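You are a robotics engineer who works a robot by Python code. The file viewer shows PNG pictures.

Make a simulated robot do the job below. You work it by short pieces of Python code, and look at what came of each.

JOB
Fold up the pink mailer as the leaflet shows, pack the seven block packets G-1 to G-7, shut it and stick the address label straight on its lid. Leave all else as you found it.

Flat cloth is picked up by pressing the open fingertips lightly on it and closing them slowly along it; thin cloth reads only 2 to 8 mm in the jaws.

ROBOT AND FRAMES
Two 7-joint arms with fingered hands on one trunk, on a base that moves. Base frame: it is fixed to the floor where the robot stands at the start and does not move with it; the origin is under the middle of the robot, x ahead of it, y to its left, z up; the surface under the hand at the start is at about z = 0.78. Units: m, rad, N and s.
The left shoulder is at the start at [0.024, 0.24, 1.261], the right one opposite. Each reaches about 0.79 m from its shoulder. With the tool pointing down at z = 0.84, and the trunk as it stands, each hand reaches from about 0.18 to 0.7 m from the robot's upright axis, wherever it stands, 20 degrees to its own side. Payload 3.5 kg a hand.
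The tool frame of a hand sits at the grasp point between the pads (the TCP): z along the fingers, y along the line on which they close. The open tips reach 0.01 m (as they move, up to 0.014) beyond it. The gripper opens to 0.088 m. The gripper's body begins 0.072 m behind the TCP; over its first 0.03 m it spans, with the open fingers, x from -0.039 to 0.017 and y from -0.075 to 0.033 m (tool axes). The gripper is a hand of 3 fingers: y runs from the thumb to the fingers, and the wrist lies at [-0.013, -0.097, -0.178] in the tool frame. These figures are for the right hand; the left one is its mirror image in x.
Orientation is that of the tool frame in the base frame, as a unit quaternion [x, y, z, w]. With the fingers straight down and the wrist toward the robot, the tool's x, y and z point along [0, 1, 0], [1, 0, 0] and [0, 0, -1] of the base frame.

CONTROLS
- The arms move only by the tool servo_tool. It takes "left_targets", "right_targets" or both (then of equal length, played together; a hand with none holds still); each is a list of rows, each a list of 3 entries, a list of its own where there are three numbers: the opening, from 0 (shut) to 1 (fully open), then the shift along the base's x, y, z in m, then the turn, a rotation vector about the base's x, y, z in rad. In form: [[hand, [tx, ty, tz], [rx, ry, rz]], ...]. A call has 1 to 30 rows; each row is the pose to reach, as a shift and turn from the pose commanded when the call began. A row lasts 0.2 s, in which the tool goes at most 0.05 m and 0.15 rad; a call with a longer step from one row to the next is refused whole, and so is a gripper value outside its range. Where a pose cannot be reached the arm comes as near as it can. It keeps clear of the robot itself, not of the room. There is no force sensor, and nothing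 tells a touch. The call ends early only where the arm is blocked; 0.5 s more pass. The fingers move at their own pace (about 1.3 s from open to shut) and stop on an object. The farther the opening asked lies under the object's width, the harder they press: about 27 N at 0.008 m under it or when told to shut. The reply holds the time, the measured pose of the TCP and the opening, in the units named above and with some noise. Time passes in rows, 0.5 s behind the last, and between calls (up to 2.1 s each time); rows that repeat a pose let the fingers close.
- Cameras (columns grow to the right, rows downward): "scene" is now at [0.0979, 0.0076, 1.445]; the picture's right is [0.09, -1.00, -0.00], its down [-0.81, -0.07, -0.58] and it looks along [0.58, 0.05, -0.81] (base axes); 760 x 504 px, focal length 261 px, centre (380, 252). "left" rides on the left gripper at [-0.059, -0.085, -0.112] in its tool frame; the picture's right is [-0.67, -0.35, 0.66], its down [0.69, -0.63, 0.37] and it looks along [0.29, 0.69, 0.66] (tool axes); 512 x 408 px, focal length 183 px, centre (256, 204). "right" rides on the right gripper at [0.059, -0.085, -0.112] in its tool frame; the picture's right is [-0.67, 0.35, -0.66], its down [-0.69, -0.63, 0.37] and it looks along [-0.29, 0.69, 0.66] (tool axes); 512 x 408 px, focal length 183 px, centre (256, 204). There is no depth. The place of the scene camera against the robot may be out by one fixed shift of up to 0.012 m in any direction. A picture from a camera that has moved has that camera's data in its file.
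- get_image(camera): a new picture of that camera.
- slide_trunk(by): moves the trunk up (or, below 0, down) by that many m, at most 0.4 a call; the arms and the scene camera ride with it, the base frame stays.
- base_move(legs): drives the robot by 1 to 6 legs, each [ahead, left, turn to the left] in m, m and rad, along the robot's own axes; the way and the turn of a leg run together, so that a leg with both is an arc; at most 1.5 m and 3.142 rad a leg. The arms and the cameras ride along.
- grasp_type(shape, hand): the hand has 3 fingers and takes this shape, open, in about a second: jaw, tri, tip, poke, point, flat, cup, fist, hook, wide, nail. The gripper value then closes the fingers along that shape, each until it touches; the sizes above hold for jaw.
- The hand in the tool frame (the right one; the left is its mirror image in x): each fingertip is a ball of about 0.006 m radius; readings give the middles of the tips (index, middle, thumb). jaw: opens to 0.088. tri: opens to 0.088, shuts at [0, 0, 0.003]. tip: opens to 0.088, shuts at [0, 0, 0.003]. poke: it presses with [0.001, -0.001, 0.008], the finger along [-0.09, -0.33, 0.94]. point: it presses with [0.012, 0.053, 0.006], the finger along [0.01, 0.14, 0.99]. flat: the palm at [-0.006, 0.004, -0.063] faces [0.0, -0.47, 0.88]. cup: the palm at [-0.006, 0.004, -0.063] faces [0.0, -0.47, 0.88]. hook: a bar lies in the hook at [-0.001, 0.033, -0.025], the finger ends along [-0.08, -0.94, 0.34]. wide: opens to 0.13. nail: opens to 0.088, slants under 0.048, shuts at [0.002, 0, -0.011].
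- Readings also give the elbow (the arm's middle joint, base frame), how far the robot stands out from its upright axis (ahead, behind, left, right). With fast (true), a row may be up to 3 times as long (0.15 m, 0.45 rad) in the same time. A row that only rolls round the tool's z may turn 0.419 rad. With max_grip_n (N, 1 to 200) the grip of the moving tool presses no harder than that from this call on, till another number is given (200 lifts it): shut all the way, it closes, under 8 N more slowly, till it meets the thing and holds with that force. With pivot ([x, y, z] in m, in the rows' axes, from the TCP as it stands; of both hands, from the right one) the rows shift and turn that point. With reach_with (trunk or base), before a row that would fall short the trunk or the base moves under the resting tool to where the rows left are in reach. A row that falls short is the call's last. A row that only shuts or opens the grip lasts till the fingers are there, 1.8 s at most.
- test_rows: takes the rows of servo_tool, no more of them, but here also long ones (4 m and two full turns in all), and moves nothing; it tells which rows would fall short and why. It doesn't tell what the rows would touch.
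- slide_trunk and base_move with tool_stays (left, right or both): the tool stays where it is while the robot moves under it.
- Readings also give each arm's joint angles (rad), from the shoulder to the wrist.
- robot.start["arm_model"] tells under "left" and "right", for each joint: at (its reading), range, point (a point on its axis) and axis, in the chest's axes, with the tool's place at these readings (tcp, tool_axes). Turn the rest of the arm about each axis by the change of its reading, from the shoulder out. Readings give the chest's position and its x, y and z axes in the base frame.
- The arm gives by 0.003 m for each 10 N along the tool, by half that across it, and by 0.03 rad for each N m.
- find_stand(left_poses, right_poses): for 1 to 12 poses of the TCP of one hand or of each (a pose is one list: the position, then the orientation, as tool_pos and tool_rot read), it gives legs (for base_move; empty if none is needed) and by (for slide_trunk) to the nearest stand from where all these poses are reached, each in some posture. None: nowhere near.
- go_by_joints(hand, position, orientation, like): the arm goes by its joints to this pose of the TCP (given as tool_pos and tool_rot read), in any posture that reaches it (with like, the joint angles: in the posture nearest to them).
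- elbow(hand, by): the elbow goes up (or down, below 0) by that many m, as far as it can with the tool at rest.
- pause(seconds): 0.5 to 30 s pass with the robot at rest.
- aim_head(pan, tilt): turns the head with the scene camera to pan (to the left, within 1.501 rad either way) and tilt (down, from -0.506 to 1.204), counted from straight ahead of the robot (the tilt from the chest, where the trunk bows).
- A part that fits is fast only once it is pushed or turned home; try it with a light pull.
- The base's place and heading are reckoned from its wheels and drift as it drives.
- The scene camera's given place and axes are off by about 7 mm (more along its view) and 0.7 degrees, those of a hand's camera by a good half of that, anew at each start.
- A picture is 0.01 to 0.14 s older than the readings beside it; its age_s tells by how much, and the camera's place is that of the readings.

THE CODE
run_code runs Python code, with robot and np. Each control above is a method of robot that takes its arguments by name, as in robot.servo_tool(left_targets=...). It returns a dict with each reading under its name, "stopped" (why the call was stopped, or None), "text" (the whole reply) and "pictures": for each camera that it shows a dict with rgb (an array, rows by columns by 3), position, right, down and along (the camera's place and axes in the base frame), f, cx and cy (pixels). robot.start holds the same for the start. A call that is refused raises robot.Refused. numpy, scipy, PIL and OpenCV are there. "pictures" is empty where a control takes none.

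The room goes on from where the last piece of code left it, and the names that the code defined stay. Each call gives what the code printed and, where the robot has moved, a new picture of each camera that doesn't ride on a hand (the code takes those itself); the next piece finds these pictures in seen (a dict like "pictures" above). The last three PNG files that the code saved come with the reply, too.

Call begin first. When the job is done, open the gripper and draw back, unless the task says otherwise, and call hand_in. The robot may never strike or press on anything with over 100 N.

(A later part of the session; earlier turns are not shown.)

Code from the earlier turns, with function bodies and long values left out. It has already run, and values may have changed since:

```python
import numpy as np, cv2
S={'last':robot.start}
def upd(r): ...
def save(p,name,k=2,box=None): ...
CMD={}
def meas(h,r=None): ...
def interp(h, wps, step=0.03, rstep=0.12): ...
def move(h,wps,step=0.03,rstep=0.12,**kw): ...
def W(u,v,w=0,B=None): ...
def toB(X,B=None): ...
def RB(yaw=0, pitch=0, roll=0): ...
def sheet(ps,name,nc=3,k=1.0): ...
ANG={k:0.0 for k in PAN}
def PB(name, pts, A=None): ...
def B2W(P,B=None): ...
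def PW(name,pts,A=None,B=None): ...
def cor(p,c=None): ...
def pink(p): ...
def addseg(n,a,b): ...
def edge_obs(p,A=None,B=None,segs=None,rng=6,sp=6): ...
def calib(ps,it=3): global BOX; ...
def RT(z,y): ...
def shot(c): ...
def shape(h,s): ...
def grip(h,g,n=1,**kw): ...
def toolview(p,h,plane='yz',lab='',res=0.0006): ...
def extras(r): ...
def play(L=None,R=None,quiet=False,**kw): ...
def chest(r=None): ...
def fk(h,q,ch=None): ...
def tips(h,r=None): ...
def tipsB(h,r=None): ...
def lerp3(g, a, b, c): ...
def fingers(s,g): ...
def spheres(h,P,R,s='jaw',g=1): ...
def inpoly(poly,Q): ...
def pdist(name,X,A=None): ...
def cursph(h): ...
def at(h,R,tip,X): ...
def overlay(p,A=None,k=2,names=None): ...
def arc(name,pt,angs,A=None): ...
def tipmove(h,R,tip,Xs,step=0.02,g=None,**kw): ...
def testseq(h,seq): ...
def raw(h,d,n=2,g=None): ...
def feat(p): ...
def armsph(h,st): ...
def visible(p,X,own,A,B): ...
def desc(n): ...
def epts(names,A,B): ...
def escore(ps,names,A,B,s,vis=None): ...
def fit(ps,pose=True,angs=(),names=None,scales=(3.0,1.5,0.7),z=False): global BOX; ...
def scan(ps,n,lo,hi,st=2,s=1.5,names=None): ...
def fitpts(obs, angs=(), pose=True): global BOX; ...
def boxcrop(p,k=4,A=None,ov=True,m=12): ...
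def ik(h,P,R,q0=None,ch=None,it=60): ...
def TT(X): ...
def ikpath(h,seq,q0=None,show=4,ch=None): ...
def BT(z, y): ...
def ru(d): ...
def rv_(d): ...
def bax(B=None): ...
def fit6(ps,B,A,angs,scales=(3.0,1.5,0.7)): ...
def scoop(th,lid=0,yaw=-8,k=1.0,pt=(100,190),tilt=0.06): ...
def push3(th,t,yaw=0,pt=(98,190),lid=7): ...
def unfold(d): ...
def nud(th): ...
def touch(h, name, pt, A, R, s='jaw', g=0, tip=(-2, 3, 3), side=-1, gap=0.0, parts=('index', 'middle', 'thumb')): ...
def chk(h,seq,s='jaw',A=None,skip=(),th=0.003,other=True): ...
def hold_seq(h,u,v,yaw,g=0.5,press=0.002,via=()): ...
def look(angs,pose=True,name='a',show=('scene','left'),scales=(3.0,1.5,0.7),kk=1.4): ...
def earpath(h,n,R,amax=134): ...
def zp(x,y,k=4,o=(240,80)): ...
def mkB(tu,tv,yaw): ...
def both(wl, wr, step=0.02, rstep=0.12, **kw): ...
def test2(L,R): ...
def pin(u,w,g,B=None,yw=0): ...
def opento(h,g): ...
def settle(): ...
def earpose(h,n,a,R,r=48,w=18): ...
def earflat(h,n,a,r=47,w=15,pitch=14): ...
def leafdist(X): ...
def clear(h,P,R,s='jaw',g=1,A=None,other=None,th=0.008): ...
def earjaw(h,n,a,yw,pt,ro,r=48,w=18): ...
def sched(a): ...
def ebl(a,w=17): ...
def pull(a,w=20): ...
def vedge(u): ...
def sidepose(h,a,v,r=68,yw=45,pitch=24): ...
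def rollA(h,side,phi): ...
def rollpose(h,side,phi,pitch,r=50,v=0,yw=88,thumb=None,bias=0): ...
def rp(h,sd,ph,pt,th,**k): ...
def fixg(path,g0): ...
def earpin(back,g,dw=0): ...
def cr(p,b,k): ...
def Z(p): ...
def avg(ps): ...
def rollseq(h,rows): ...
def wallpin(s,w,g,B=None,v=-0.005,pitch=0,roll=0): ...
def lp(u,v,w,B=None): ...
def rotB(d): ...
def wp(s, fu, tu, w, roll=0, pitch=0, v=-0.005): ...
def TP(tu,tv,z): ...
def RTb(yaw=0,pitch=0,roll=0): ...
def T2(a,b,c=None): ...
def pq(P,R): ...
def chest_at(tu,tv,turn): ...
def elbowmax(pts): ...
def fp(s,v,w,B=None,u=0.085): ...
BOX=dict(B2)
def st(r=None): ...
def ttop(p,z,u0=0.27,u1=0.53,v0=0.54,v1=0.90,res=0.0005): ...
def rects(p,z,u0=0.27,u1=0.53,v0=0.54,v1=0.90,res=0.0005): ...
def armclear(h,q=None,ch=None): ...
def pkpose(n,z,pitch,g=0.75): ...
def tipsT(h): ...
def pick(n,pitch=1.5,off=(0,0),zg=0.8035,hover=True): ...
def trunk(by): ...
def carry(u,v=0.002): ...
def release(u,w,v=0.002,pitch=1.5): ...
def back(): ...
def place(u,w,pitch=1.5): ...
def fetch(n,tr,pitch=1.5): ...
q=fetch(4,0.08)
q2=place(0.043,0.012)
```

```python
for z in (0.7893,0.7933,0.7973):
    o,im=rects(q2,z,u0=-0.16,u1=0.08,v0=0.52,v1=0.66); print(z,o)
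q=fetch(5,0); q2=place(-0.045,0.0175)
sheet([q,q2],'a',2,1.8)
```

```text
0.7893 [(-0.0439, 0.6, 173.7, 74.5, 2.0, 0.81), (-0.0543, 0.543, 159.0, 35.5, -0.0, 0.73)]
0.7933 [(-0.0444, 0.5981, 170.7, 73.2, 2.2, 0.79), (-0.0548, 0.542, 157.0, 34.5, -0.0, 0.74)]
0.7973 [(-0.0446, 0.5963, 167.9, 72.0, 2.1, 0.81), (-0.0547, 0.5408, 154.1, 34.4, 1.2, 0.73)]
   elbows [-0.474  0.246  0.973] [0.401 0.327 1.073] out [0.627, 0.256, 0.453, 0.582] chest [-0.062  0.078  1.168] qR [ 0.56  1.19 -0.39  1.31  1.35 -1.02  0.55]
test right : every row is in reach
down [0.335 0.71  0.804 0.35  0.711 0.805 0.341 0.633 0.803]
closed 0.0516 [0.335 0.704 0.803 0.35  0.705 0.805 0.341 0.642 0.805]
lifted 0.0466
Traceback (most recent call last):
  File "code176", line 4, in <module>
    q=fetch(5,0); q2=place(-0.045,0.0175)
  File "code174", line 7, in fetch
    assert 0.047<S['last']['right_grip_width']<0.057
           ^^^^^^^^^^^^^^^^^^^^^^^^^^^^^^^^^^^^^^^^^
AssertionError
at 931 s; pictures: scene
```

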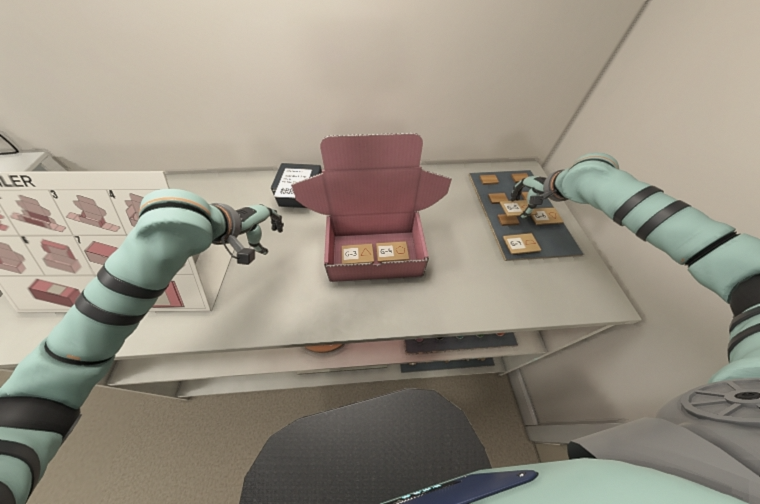

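```python
q=shot('right'); print(S['last']['right_grip_width'],tipsT('right').ravel())
P,R,g=CMD['right']
r=move('right',[(np.r_[P[:2],0.815],R,g,3),(np.r_[P[:2],0.8055],R,g,3)],quiet=True); print(r['right_grip_width'],tipsT('right').ravel())
q2=shot('right')
sheet([q,q2],'a',2,1.8)
```

```text
0.0466 [0.337 0.703 0.849 0.351 0.705 0.85  0.342 0.645 0.849]
0.0468 [0.338 0.702 0.807 0.352 0.705 0.808 0.343 0.645 0.806]
at 932 s; pictures: scene, a.png
```

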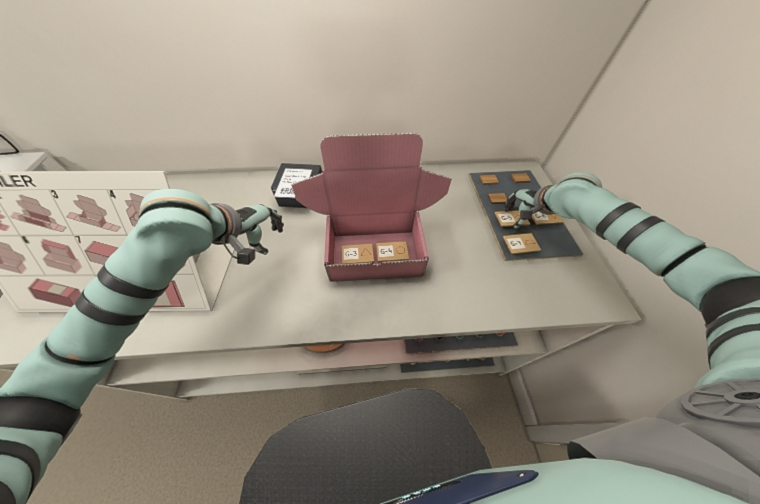

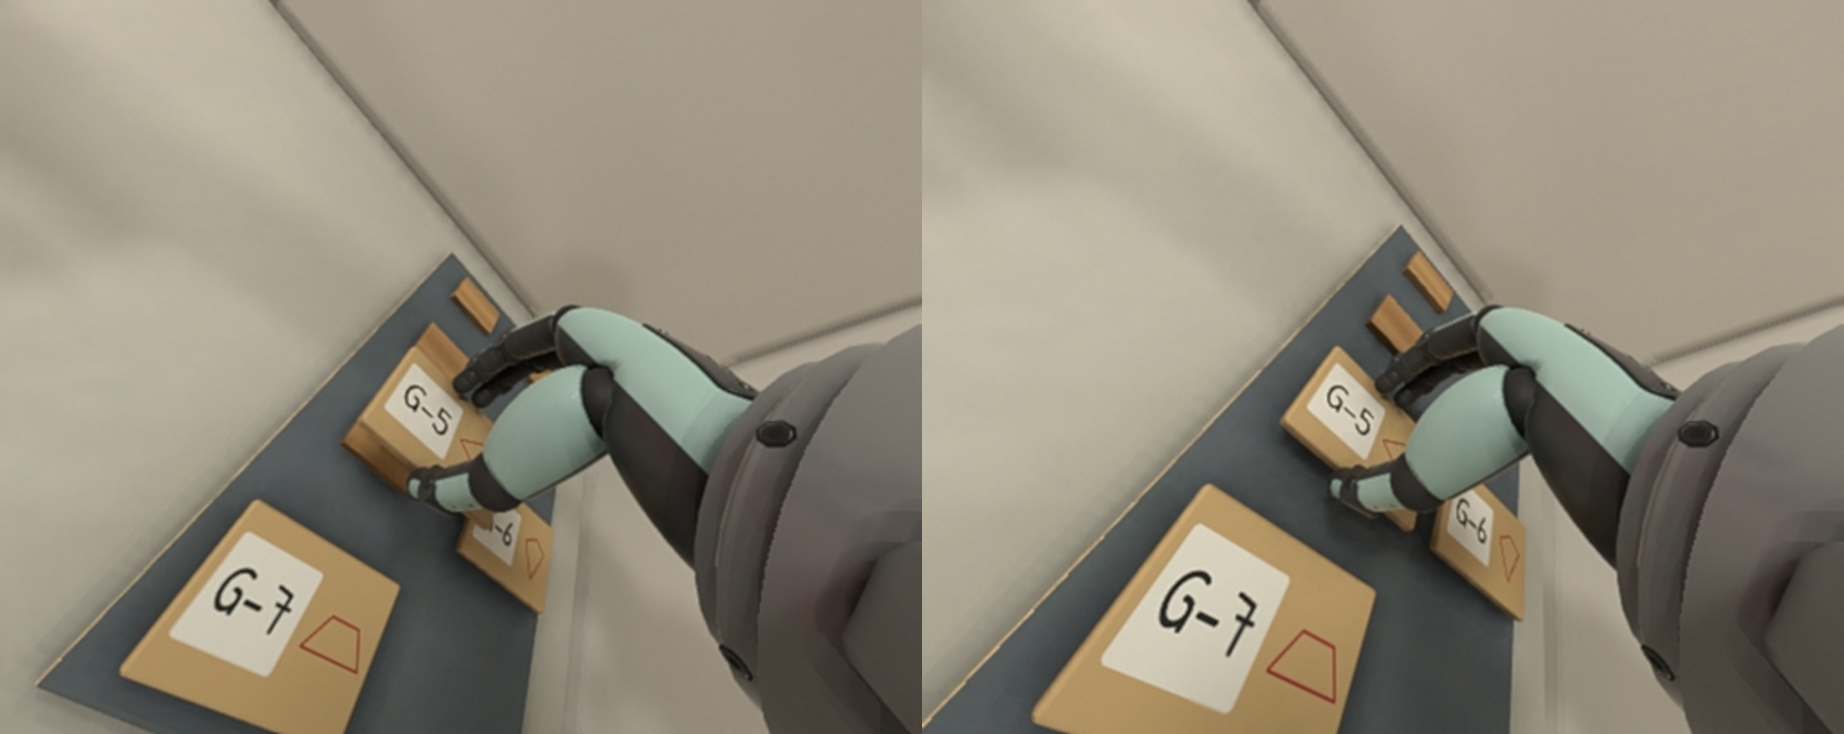

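```python
def grasp(Pg,R,g=0.75):
    move('right',[(Pg,R,g,3)],quiet=True)
    for k in range(3):
        z=tipsT('right')[:,2]; dz=(z[:2].mean()+z[2])/2-0.801
        if abs(dz)<0.0009: break
        Pg=Pg-[0,0,dz]; move('right',[(Pg,R,g,2)],quiet=True)
    print('down',Pg[2].round(4),tipsT('right').ravel())
    r=move('right',[(Pg,R,0.5,4)],quiet=True,max_grip_n=8); print('closed',r['right_grip_width'],tipsT('right').ravel())
    r=move('right',[(Pg+[0,0,0.012],R,0.5,2),(Pg+[0,0,0.045],R,0.5,2)],quiet=True); print('lifted',r['right_grip_width'])
    return shot('right')
def pick(n,pitch=1.5,off=(0,0),zg=0.8035,hover=True):
    P,R,g=pkpose(n,0.822,pitch); P=P+TP(off[0],off[1],0)
    move('right',[(P+[0,0,0.025],R,g),(P,R,g,2)],step=0.025,quiet=True)
    e=meas('right')[0]-P; e[2]=0; P=P-np.clip(e,-0.003,0.003)
    return grasp(np.r_[P[:2],0.8035],R)
move('right',[(np.r_[P[:2],0.804],R,0.5,2),(np.r_[P[:2],0.804],R,0.75,4)],quiet=True)
o,im=rects(shot('right'),0.805); print(o)
q=grasp(np.r_[P[:2],0.801],R)
save(q,'a',1.8)
```

```text
[(0.3411, 0.5895, 79.0, 54.4, 3.6, 0.85)]
down 0.8028 [0.336 0.713 0.802 0.35  0.713 0.802 0.343 0.633 0.8  ]
closed 0.0519 [0.336 0.704 0.801 0.351 0.705 0.802 0.342 0.64  0.801]
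lifted 0.0519
at 939 s; pictures: scene, a.png
```

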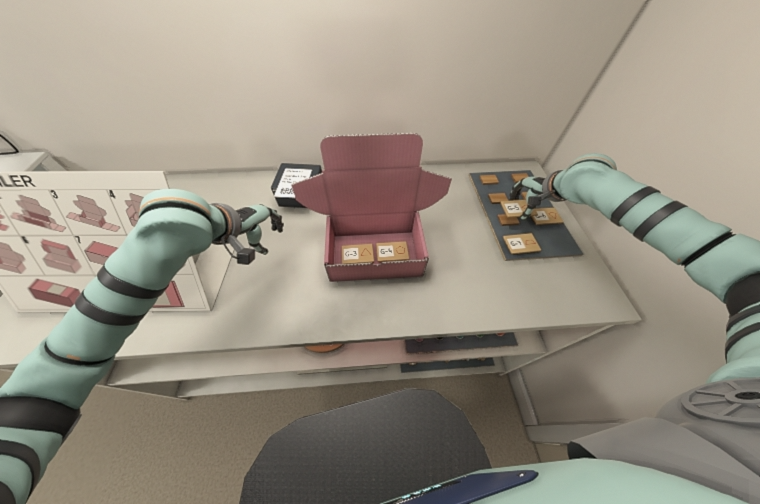

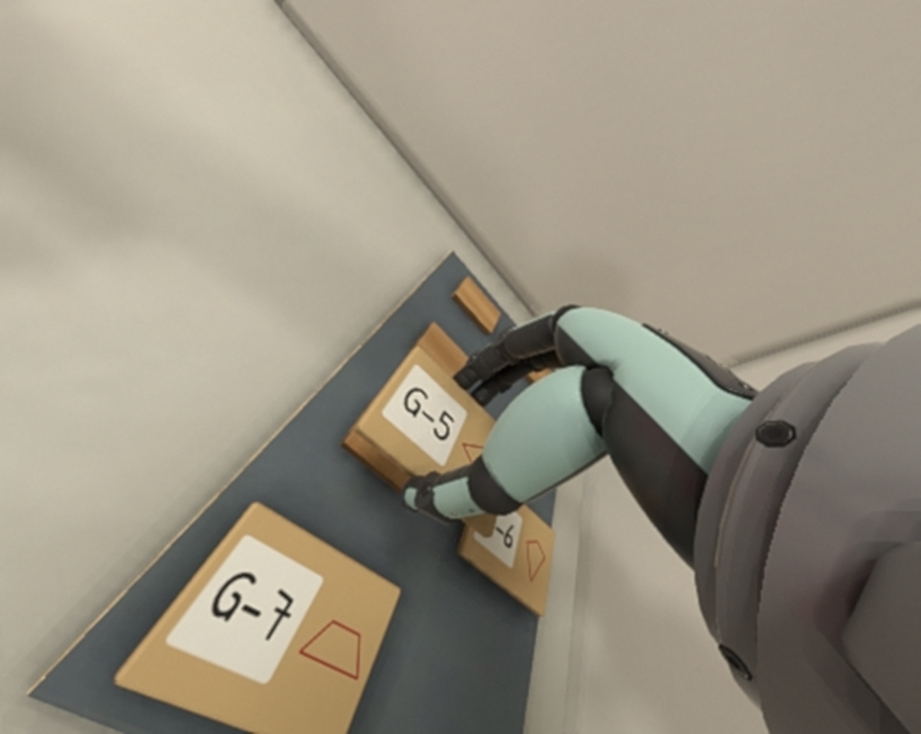

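```python
P=CMD['right'][0]; move('right',[(np.r_[P[:2],0.88],CMD['right'][1],0.5)],step=0.025,quiet=True)
q1=place(-0.045,0.0165)
q=fetch(6,0); q2=place(0.043,0.0165)
sheet([q1,q2],'a',2,1.8)
```

```text
0.0518 {'leaf': np.float64(0.308), 'table': np.float64(0.152), 'wall': np.float64(0.299)}
released 0.0653 [-50.4  40.4  14.9 -33.8  39.9  14.6 -44.5 -37.7  13.8]
   elbows [-0.475  0.245  0.972] [0.404 0.326 1.068] out [0.629, 0.256, 0.453, 0.582] chest [-0.061  0.077  1.167] qR [ 0.56  1.19 -0.37  1.31  1.34 -1.02  0.55]
test right : every row is in reach
down 0.8035 [0.437 0.72  0.802 0.453 0.72  0.802 0.445 0.642 0.801]
closed 0.0511 [0.437 0.714 0.801 0.453 0.714 0.803 0.445 0.649 0.802]
lifted 0.0511
0.0527 {'leaf': np.float64(0.39), 'table': np.float64(0.16), 'wall': np.float64(0.215)}
released 0.0654 [ 39.6  41.2  15.9  54.   40.3  15.5  44.9 -36.6  14.1]
at 973 s; pictures: scene, a.png
```

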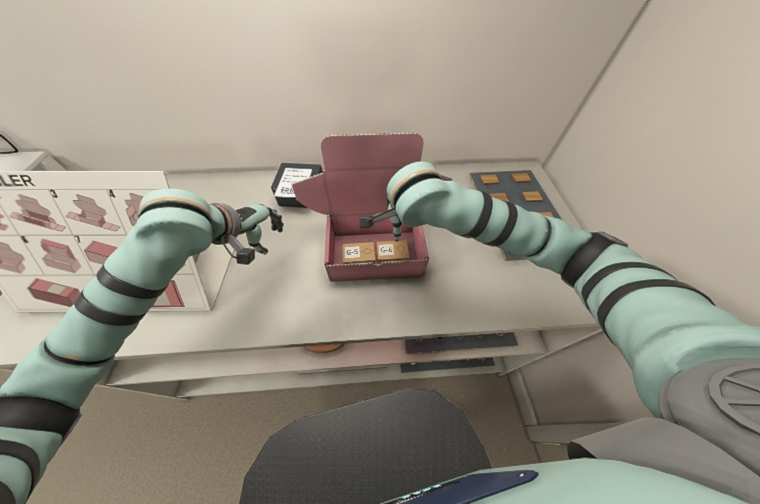

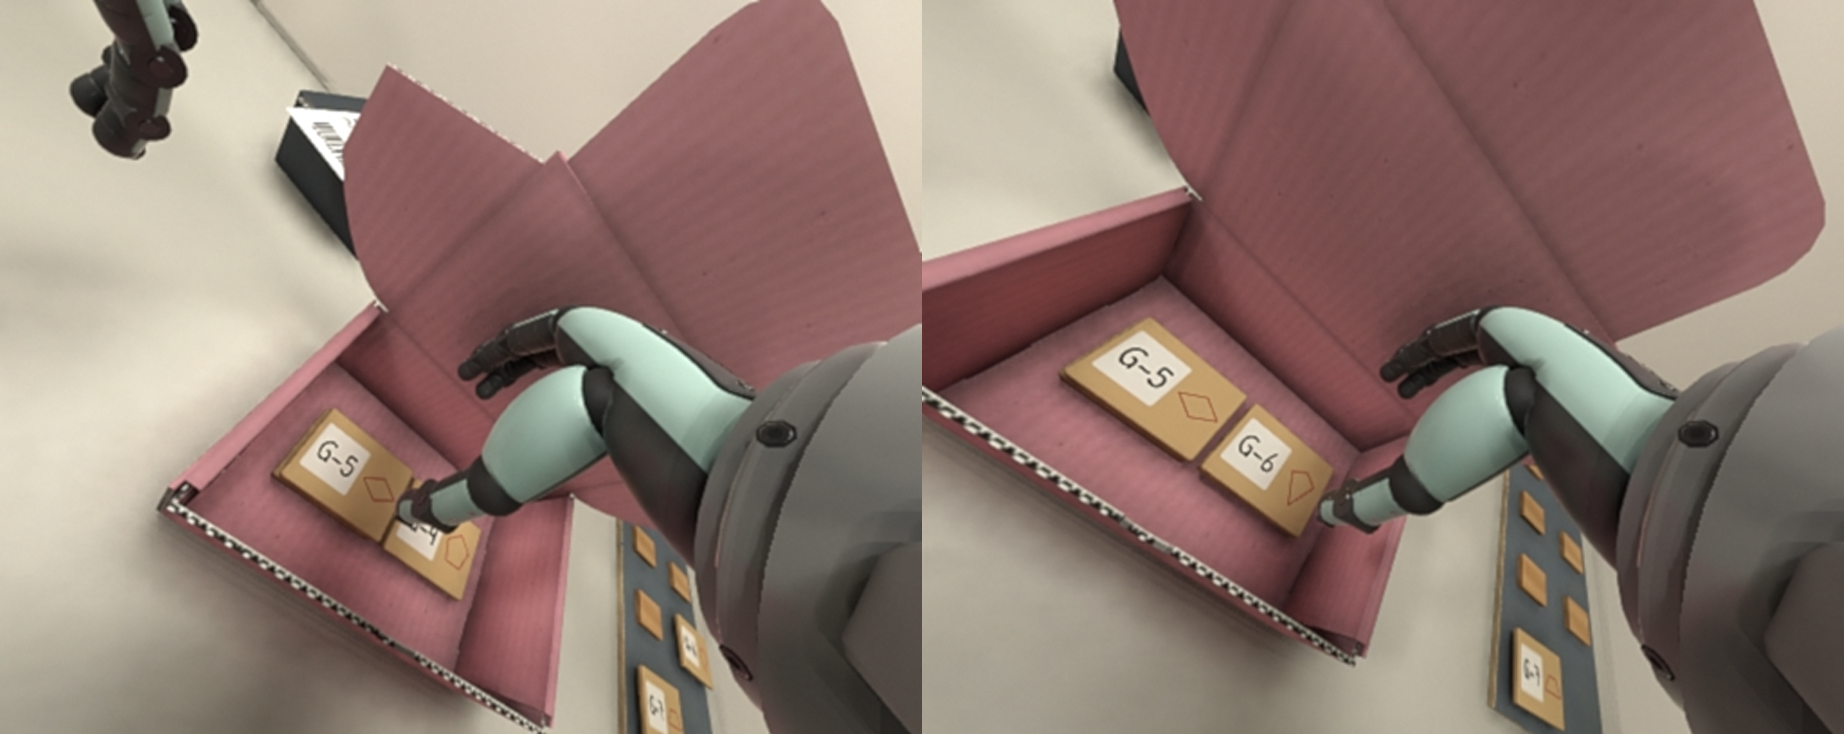

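```python
def back():
    move('right',[(W(0.16,-0.02,0.132),RB(0,1.5),0.75),(TP(0.27,0.59,0.915),RTb(1,1.5),0.75)],step=0.03,quiet=True); st()
q=fetch(7,0); st(); q2=place(-0.001,0.022)
sheet([q,q2],'a',2,1.8)
```

```text
elbows [-0.475  0.245  0.972] [0.45  0.254 1.132] out [0.569, 0.256, 0.453, 0.605] chest [-0.061  0.078  1.167] qR [ 0.2   1.48 -0.25  2.05  1.2  -1.15  1.23]
test right : every row is in reach
down 0.8038 [0.333 0.629 0.802 0.347 0.629 0.802 0.343 0.551 0.801]
closed 0.0505 [0.333 0.622 0.802 0.347 0.622 0.802 0.342 0.557 0.802]
lifted 0.0505
   elbows [-0.475  0.242  0.972] [0.462 0.23  1.14 ] out [0.569, 0.256, 0.453, 0.602] chest [-0.061  0.077  1.168] qR [ 0.    1.52 -0.19  1.87  1.23 -0.82  0.88]
0.0501 {'leaf': np.float64(0.349), 'table': np.float64(0.158), 'wall': np.float64(0.256)}
released 0.0633 [ -4.5  39.3  19.9   9.   40.8  20.    0.6 -36.6  19.5]
at 993 s; pictures: scene, a.png
```

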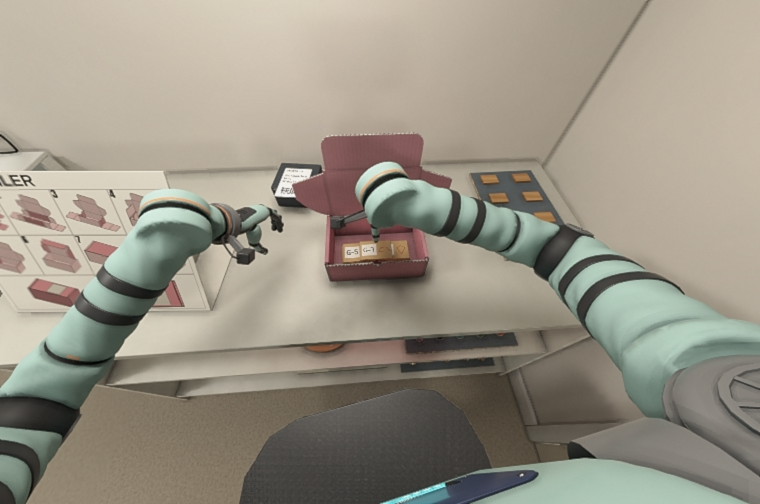

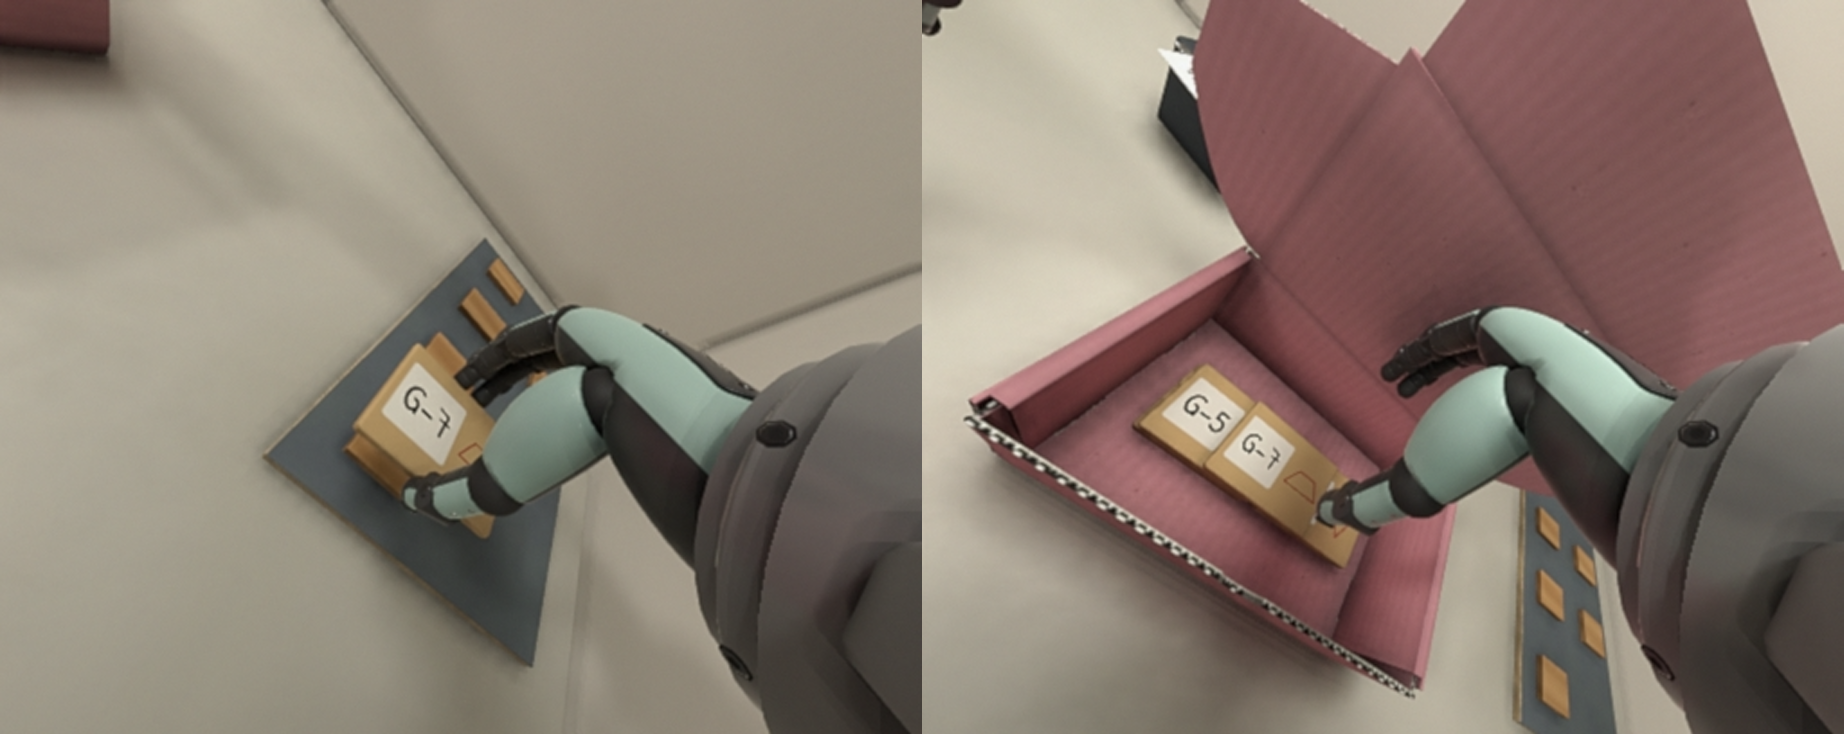

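```python
L,R=both([(W(-0.19,-0.08,0.16),RB(-50,0),0.6)],[(W(0.15,-0.07,0.16),RB(40,0),0.6)])
print(test2(L,R),chk('left',L,th=0.01,other=False),chk('right',R,th=0.01,other=False)); play(L=L,R=R,quiet=True,max_grip_n=200); st()
r=upd(robot.base_move(legs=[[0,0,-0.166]],tool_stays='both')); print(r['stopped'],r['robot x, y, heading']); settle(); st()
upd(robot.aim_head(pan=0,tilt=0.8))
look(['back','front','lid','sideL','sideR'],show=('left','right'),kk=1.8); print(TT(BOX['c']))
```

```text
test2: every row is in reach
True {} {}
   elbows [-0.501  0.256  1.011] [0.427 0.302 1.096] out [0.504, 0.256, 0.474, 0.592] chest [-0.062  0.078  1.168] qR [ 0.47  1.32 -0.39  2.32  1.45 -1.3   0.84]
None [0.08, 0.0472, -0.163]
   elbows [-0.522  0.269  1.017] [0.412 0.294 1.066] out [0.503, 0.241, 0.533, 0.546] chest [-0.061  0.077  1.168] qR [ 0.75  1.08 -0.59  2.18  1.48 -1.43  0.79]
fit [ 0.5861 -0.0581  0.7833] -9.65 {'back': 87.6, 'front': 88.7, 'lid': 2.7, 'sideL': 91.1, 'sideR': 90.5} score 0.456
[-0.046  0.587  0.783]
at 1001 s; pictures: scene, a.png
```

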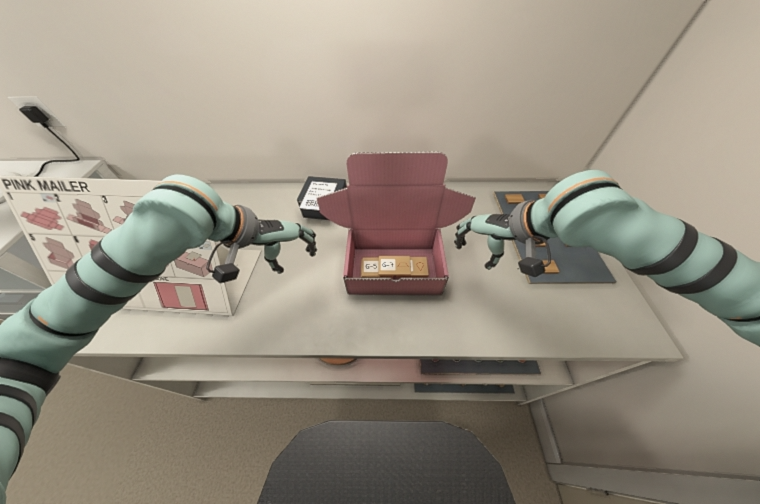

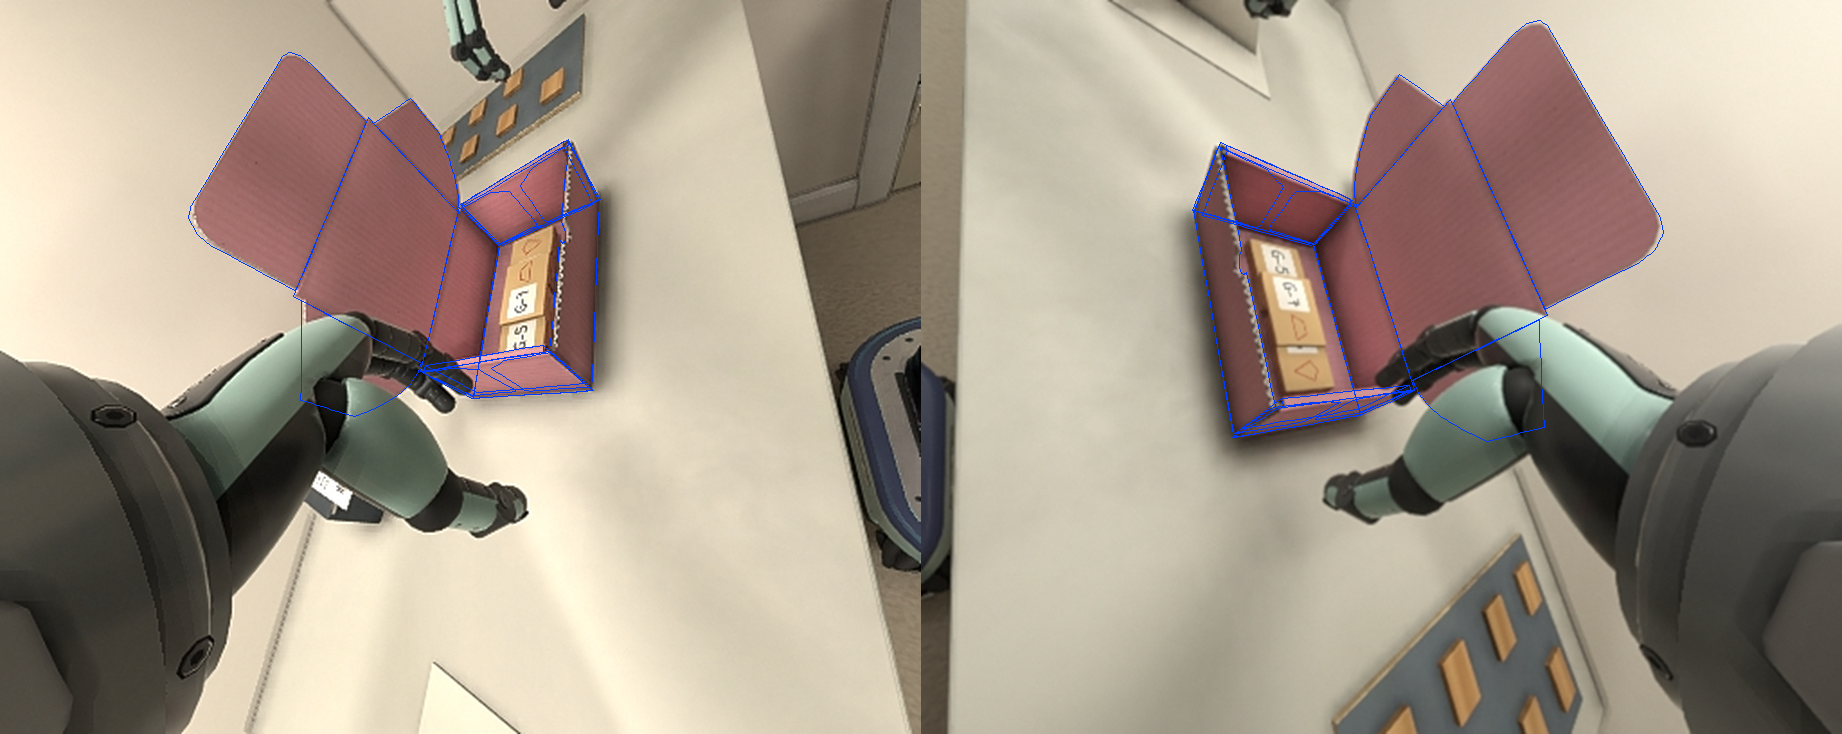

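```python
ANG.update(back=88,lid=2.3,front=87.5,sideL=90,sideR=90,dustR=1,dustL=0)
def dustpose(h,th,gap=0.0,r=50,s_=85,lid=None,g=0.9,yaw=None,pitch=None):
    s=1 if h=='right' else -1; n='dust'+('R' if s>0 else 'L'); A=dict(ANG,**{n:th})
    if lid is not None: A['lid']=lid
    yaw=float(np.interp(th,[0,90],[55,62])) if yaw is None else yaw
    pitch=float(np.interp(th,[20,80],[0,18])) if pitch is None else pitch
    R=RB(s*yaw,pitch)
    return touch(h,n,(s*(103.5+r),151.7+s_),A,R,'jaw',g,tip=(-2,6.5+43.5*g,3),gap=gap,parts=('index','middle')),R,g
for h in ('right','left'):
    n='dust'+('R' if h=='right' else 'L'); seq=[]
    for th in (0,15,30,45,60,75,90,100):
        x=dustpose(h,th); seq.append(x); print(h,th,toB(x[0]),clear(h,*x[:2],'jaw',x[2],dict(ANG,**{n:th}),None,0.006))
    q=ikpath(h,seq,show=3); print(armclear(h,ik(h,*seq[0][:2])[0]),armclear(h,q))
```

```text
right 0 [0.1897 0.0594 0.17  ] {'dustR:index': 0, 'dustR:index_tip': 1}
right 15 [0.1926 0.0469 0.17  ] {'dustR:index': 0, 'dustR:index_tip': 1}
right 30 [0.1918 0.0339 0.1675] {'dustR:index': 0, 'dustR:index_tip': 0}
right 45 [0.1871 0.0215 0.1638] {'dustR:index': 1, 'dustR:index_tip': 0}
right 60 [0.1786 0.0112 0.1602] {'dustR:index': 3, 'dustR:index_tip': 0}
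right 75 [0.1667 0.0036 0.1566] {'dustR:index': 5, 'dustR:index_tip': 0}
right 90 [ 0.1528 -0.0005  0.1554] {'dustR:index_tip': 0, 'dustR:middle': 4, 'dustR:middle_tip': 3}
right 100 [ 0.1432 -0.0015  0.1554] {'dustR:index_tip': 1, 'dustR:middle': 1, 'dustR:middle_tip': 0}
   0 [ 0.98  0.91 -0.59  1.48  1.84 -1.43  0.01] err 0.0 elbow [0.362 0.354 1.075] wrist [0.231 0.603 1.131]
   3 [ 0.79  0.97 -0.48  1.67  1.86 -1.3  -0.09] err 0.0 elbow [0.389 0.315 1.053] wrist [0.25  0.559 1.111]
   7 [ 0.65  0.9  -0.41  1.79  1.8  -1.14 -0.21] err 0.2 elbow [0.383 0.292 1.016] wrist [0.234 0.53  1.078]
   max err mm 0.2
{'leaf': np.float64(0.588), 'table': np.float64(0.219), 'wall': np.float64(0.135)} {'leaf': np.float64(0.592), 'table': np.float64(0.172), 'wall': np.float64(0.114)}
left 0 [-0.1897  0.0594  0.17  ] {'dustL:index': 0, 'dustL:index_tip': 1}
left 15 [-0.1926  0.0469  0.17  ] {'dustL:index': 0, 'dustL:index_tip': 1}
left 30 [-0.1918  0.0339  0.1675] {'dustL:index': 0, 'dustL:index_tip': 0}
left 45 [-0.1871  0.0215  0.1638] {'dustL:index': 1, 'dustL:index_tip': 0}
left 60 [-0.1786  0.0112  0.1602] {'dustL:index': 3, 'dustL:index_tip': 0}
left 75 [-0.1667  0.0036  0.1566] {'dustL:index': 5, 'dustL:index_tip': 0}
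left 90 [-0.1528 -0.0005  0.1554] {'dustL:index_tip': 0, 'dustL:middle': 4, 'dustL:middle_tip': 3}
left 100 [-0.1432 -0.0015  0.1554] {'dustL:index_tip': 1, 'dustL:middle': 1, 'dustL:middle_tip': 0}
   0 [ 0.96  0.72 -0.45  1.48  1.7  -1.6   0.12] err 0.0 elbow [-0.45   0.358  1.041] wrist [-0.322  0.599  1.131]
   3 [ 0.78  0.75 -0.36  1.68  1.71 -1.5   0.04] err 0.0 elbow [-0.473  0.32   1.012] wrist [-0.341  0.555  1.111]
   7 [ 0.65  0.66 -0.3   1.79  1.65 -1.35 -0.08] err 0.2 elbow [-0.458  0.294  0.972] wrist [-0.324  0.525  1.078]
   max err mm 0.2
{'leaf': np.float64(0.06), 'table': np.float64(0.185), 'wall': np.float64(0.797)} {'leaf': np.float64(0.078), 'table': np.float64(0.13), 'wall': np.float64(0.798)}
at 1001 s; pictures: none, as the robot has not moved
```

```python
def wallhold(h,w=18):
    s=1 if h=='right' else -1
    return interp(h,[wp(s,84,138,135,roll=-s*15,v=-0.04),wp(s,84,138,60,roll=-s*28,v=-0.004),wp(s,84,138,32,roll=-s*33,v=0.004),wp(s,84,138,w,roll=-s*33,v=0.004)+(3,)],0.02)
def dustapproach(h):
    x=dustpose(h,0,gap=0.012); up=np.array([0,0,0.065])
    return interp(h,[(x[0]+up+W(0,-0.07,0)-W(0,0,0),x[1],x[2]),(x[0]+up,x[1],x[2]),x],0.025)
sL=wallhold('left'); sR=dustapproach('right')
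print(testseq('left',sL),chk('left',sL[:-3],th=0.004),armclear('left',ik('left',*sL[-1][:2])[0]))
print(testseq('right',sR),chk('right',sR,th=0.008))
```

```text
test left : every row is in reach
True {} {'leaf': np.float64(0.101), 'table': np.float64(0.095), 'wall': np.float64(0.767)}
test right : every row is in reach
True {}
at 1001 s; pictures: scene
```

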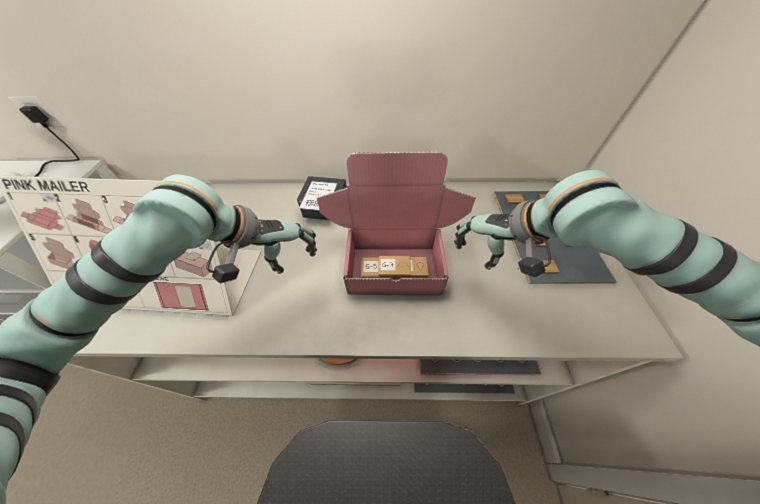

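```python
def wallhold(h,w=18):
    s=1 if h=='right' else -1
    return interp(h,[wp(s,95,127,135,roll=-s*15,v=-0.04)+(6,),wp(s,95,127,60,roll=-s*28,v=-0.004),wp(s,96,126,32,roll=-s*33,v=0.004),wp(s,96,126,w,roll=-s*33,v=0.004)+(3,)],0.02)
sL=wallhold('left'); print(chk('left',sL[:-3],th=0.003))
r=play(L=sL); print(tipsB('left'))
r=play(R=sR,quiet=True); st()
look(['back','lid','dustR'],name=None)
seq=interp('right',[dustpose('right',th) for th in (0,10,20,30,40,50)],0.012)
play(R=seq,quiet=True); ANG.update(dustR=45,lid=6)
look(['back','lid','dustR'],show=('left','right'),kk=1.8);
```

```text
{}
t=1005.2 stop=None
  l pos=[0.6076 0.049  0.806 ] err(mm)=[-1.  -1.7  4.7] rerr=[-0.005  0.02   0.   ] w=0.0167
  r pos=[ 0.4918 -0.1927  0.9456] err(mm)=[-0.9  0.1  0.9] rerr=[0. 0. 0.] w=0.0518
[[ -94.     1.    18.2]
 [ -94.5   13.6   25. ]
 [-123.8    4.6   20.1]]
   elbows [-0.418  0.269  0.928] [0.354 0.363 1.073] out [0.638, 0.241, 0.427, 0.495] chest [-0.059  0.075  1.166] qR [ 1.    0.88 -0.58  1.42  1.83 -1.45 -0.02]
fit [ 0.5869 -0.0577  0.7833] -9.83 {'back': 88.6, 'lid': 1.7, 'dustR': 1.2} score 0.418
fit [ 0.5782 -0.0589  0.7833] -13.95 {'back': 91.3, 'lid': 7.3, 'dustR': 45.1} score 0.411
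at 1010 s; pictures: scene, a.png
```

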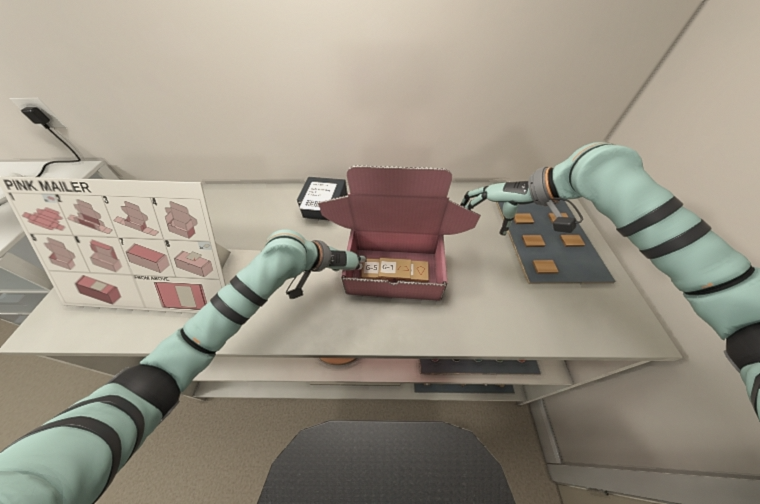

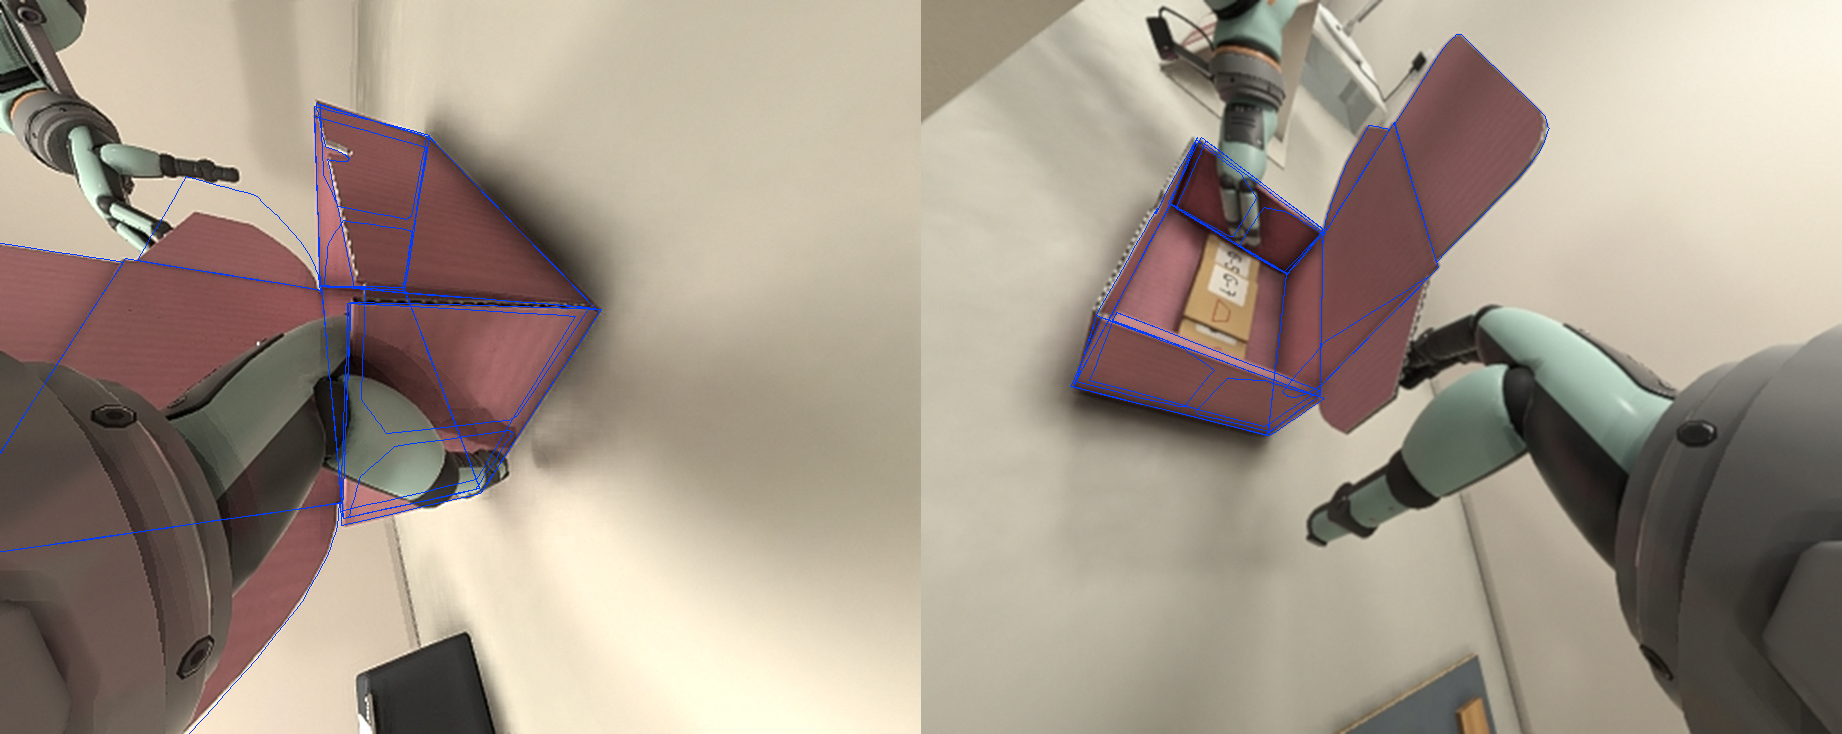

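```python
for a0 in (10,20,30):
    ANG.update(dustR=a0); fit(list(S['ps'].values()),pose=False,angs=['dustR'])
print(tipsB('right'))
sheet([np.array(overlay(S['ps'][c],k=1.8)) for c in ('left','right')],'a',2)
```

```text
fit [ 0.5782 -0.0589  0.7833] -13.95 {'dustR': 12.0} score 0.432
fit [ 0.5782 -0.0589  0.7833] -13.95 {'dustR': 12.0} score 0.432
fit [ 0.5782 -0.0589  0.7833] -13.95 {'dustR': 12.0} score 0.432
[[138.3  55.4 166.8]
 [144.9  66.7 167.8]
 [221.4  18.5 154.5]]
at 1010 s; pictures: a.png
```

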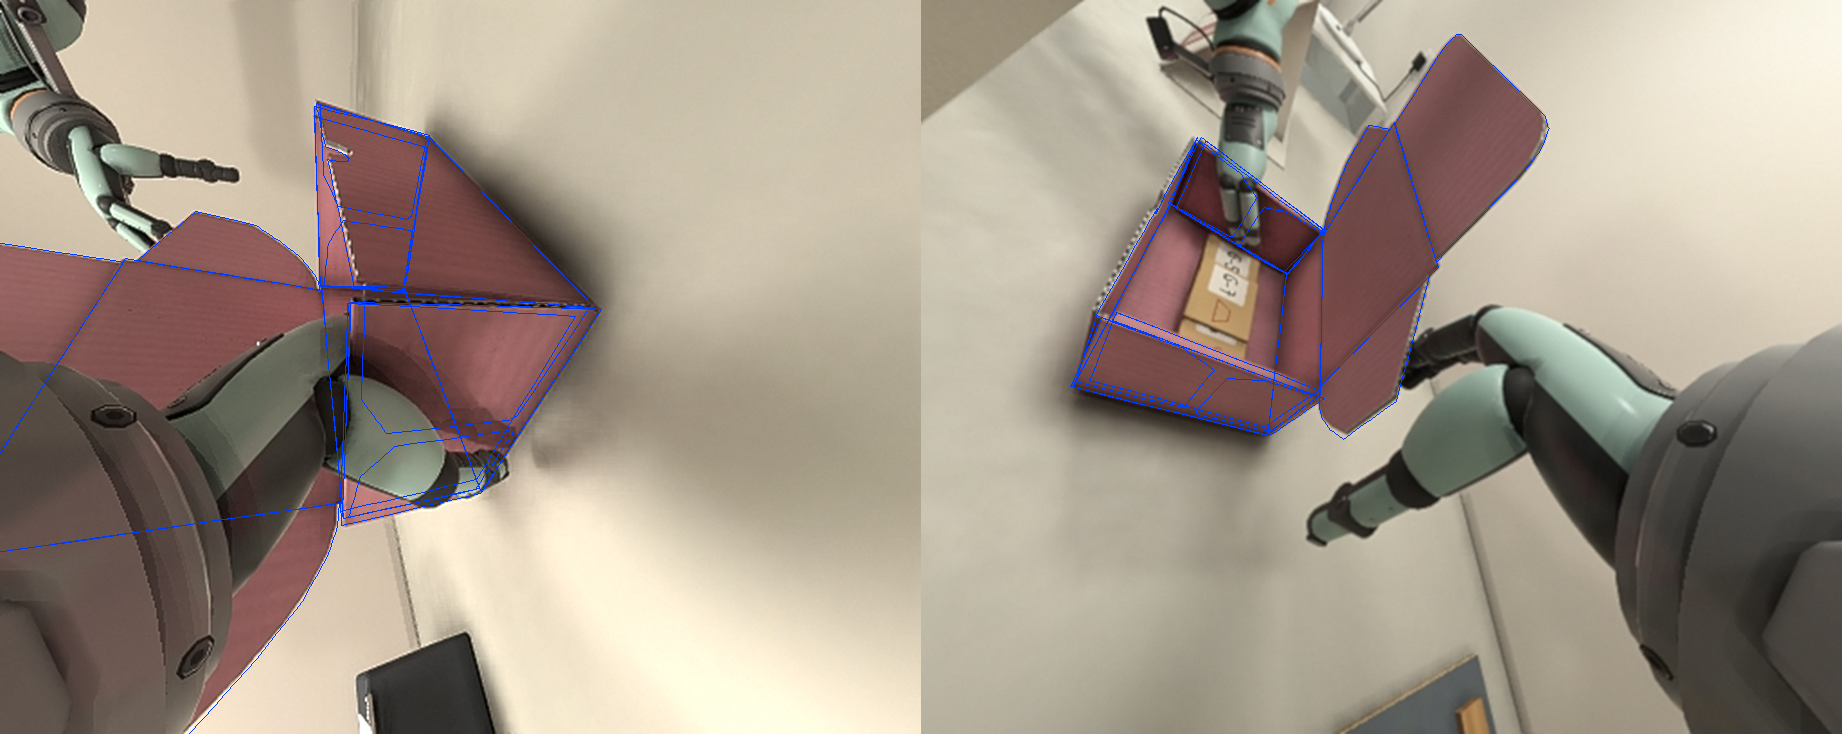

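```python
ANG.update(back=88.5,lid=2,dustR=1)
x=dustpose('right',0,gap=0.012,r=55); move('right',[x],step=0.012,quiet=True)
P,R,g=CMD['left']; B_=dict(BOX)
move('left',[(P+[0,0,0.02],R,0.25,2),(P+[0,0,0.06],R,0.25),wp(-1,95,127,135,roll=15,v=-0.04)],step=0.02,quiet=True)
look(['back','lid','dustR','front'],show=('left','right'),kk=1.8);
def packhold(h,u=0.0,v=0.002,yaw=52,press=0.006,g=0.45):
    s=1 if h=='right' else -1; R=RB(s*yaw); w=0.021+0.0095
    return interp(h,[(W(u,v-0.015,0.135),R,g),(W(u,v,0.05),R,g),(W(u,v,w+0.003),R,g,2),(W(u,v,w-press),R,g,3)],0.025)
sL=packhold('left'); print(testseq('left',sL),chk('left',sL,th=0.01))
```

```text
fit [ 0.5783 -0.0583  0.7833] -13.81 {'back': 91.4, 'lid': 0.8, 'dustR': 1.8, 'front': 87.9} score 0.426
test left : every row is in reach
True {}
at 1015 s; pictures: scene, a.png
```

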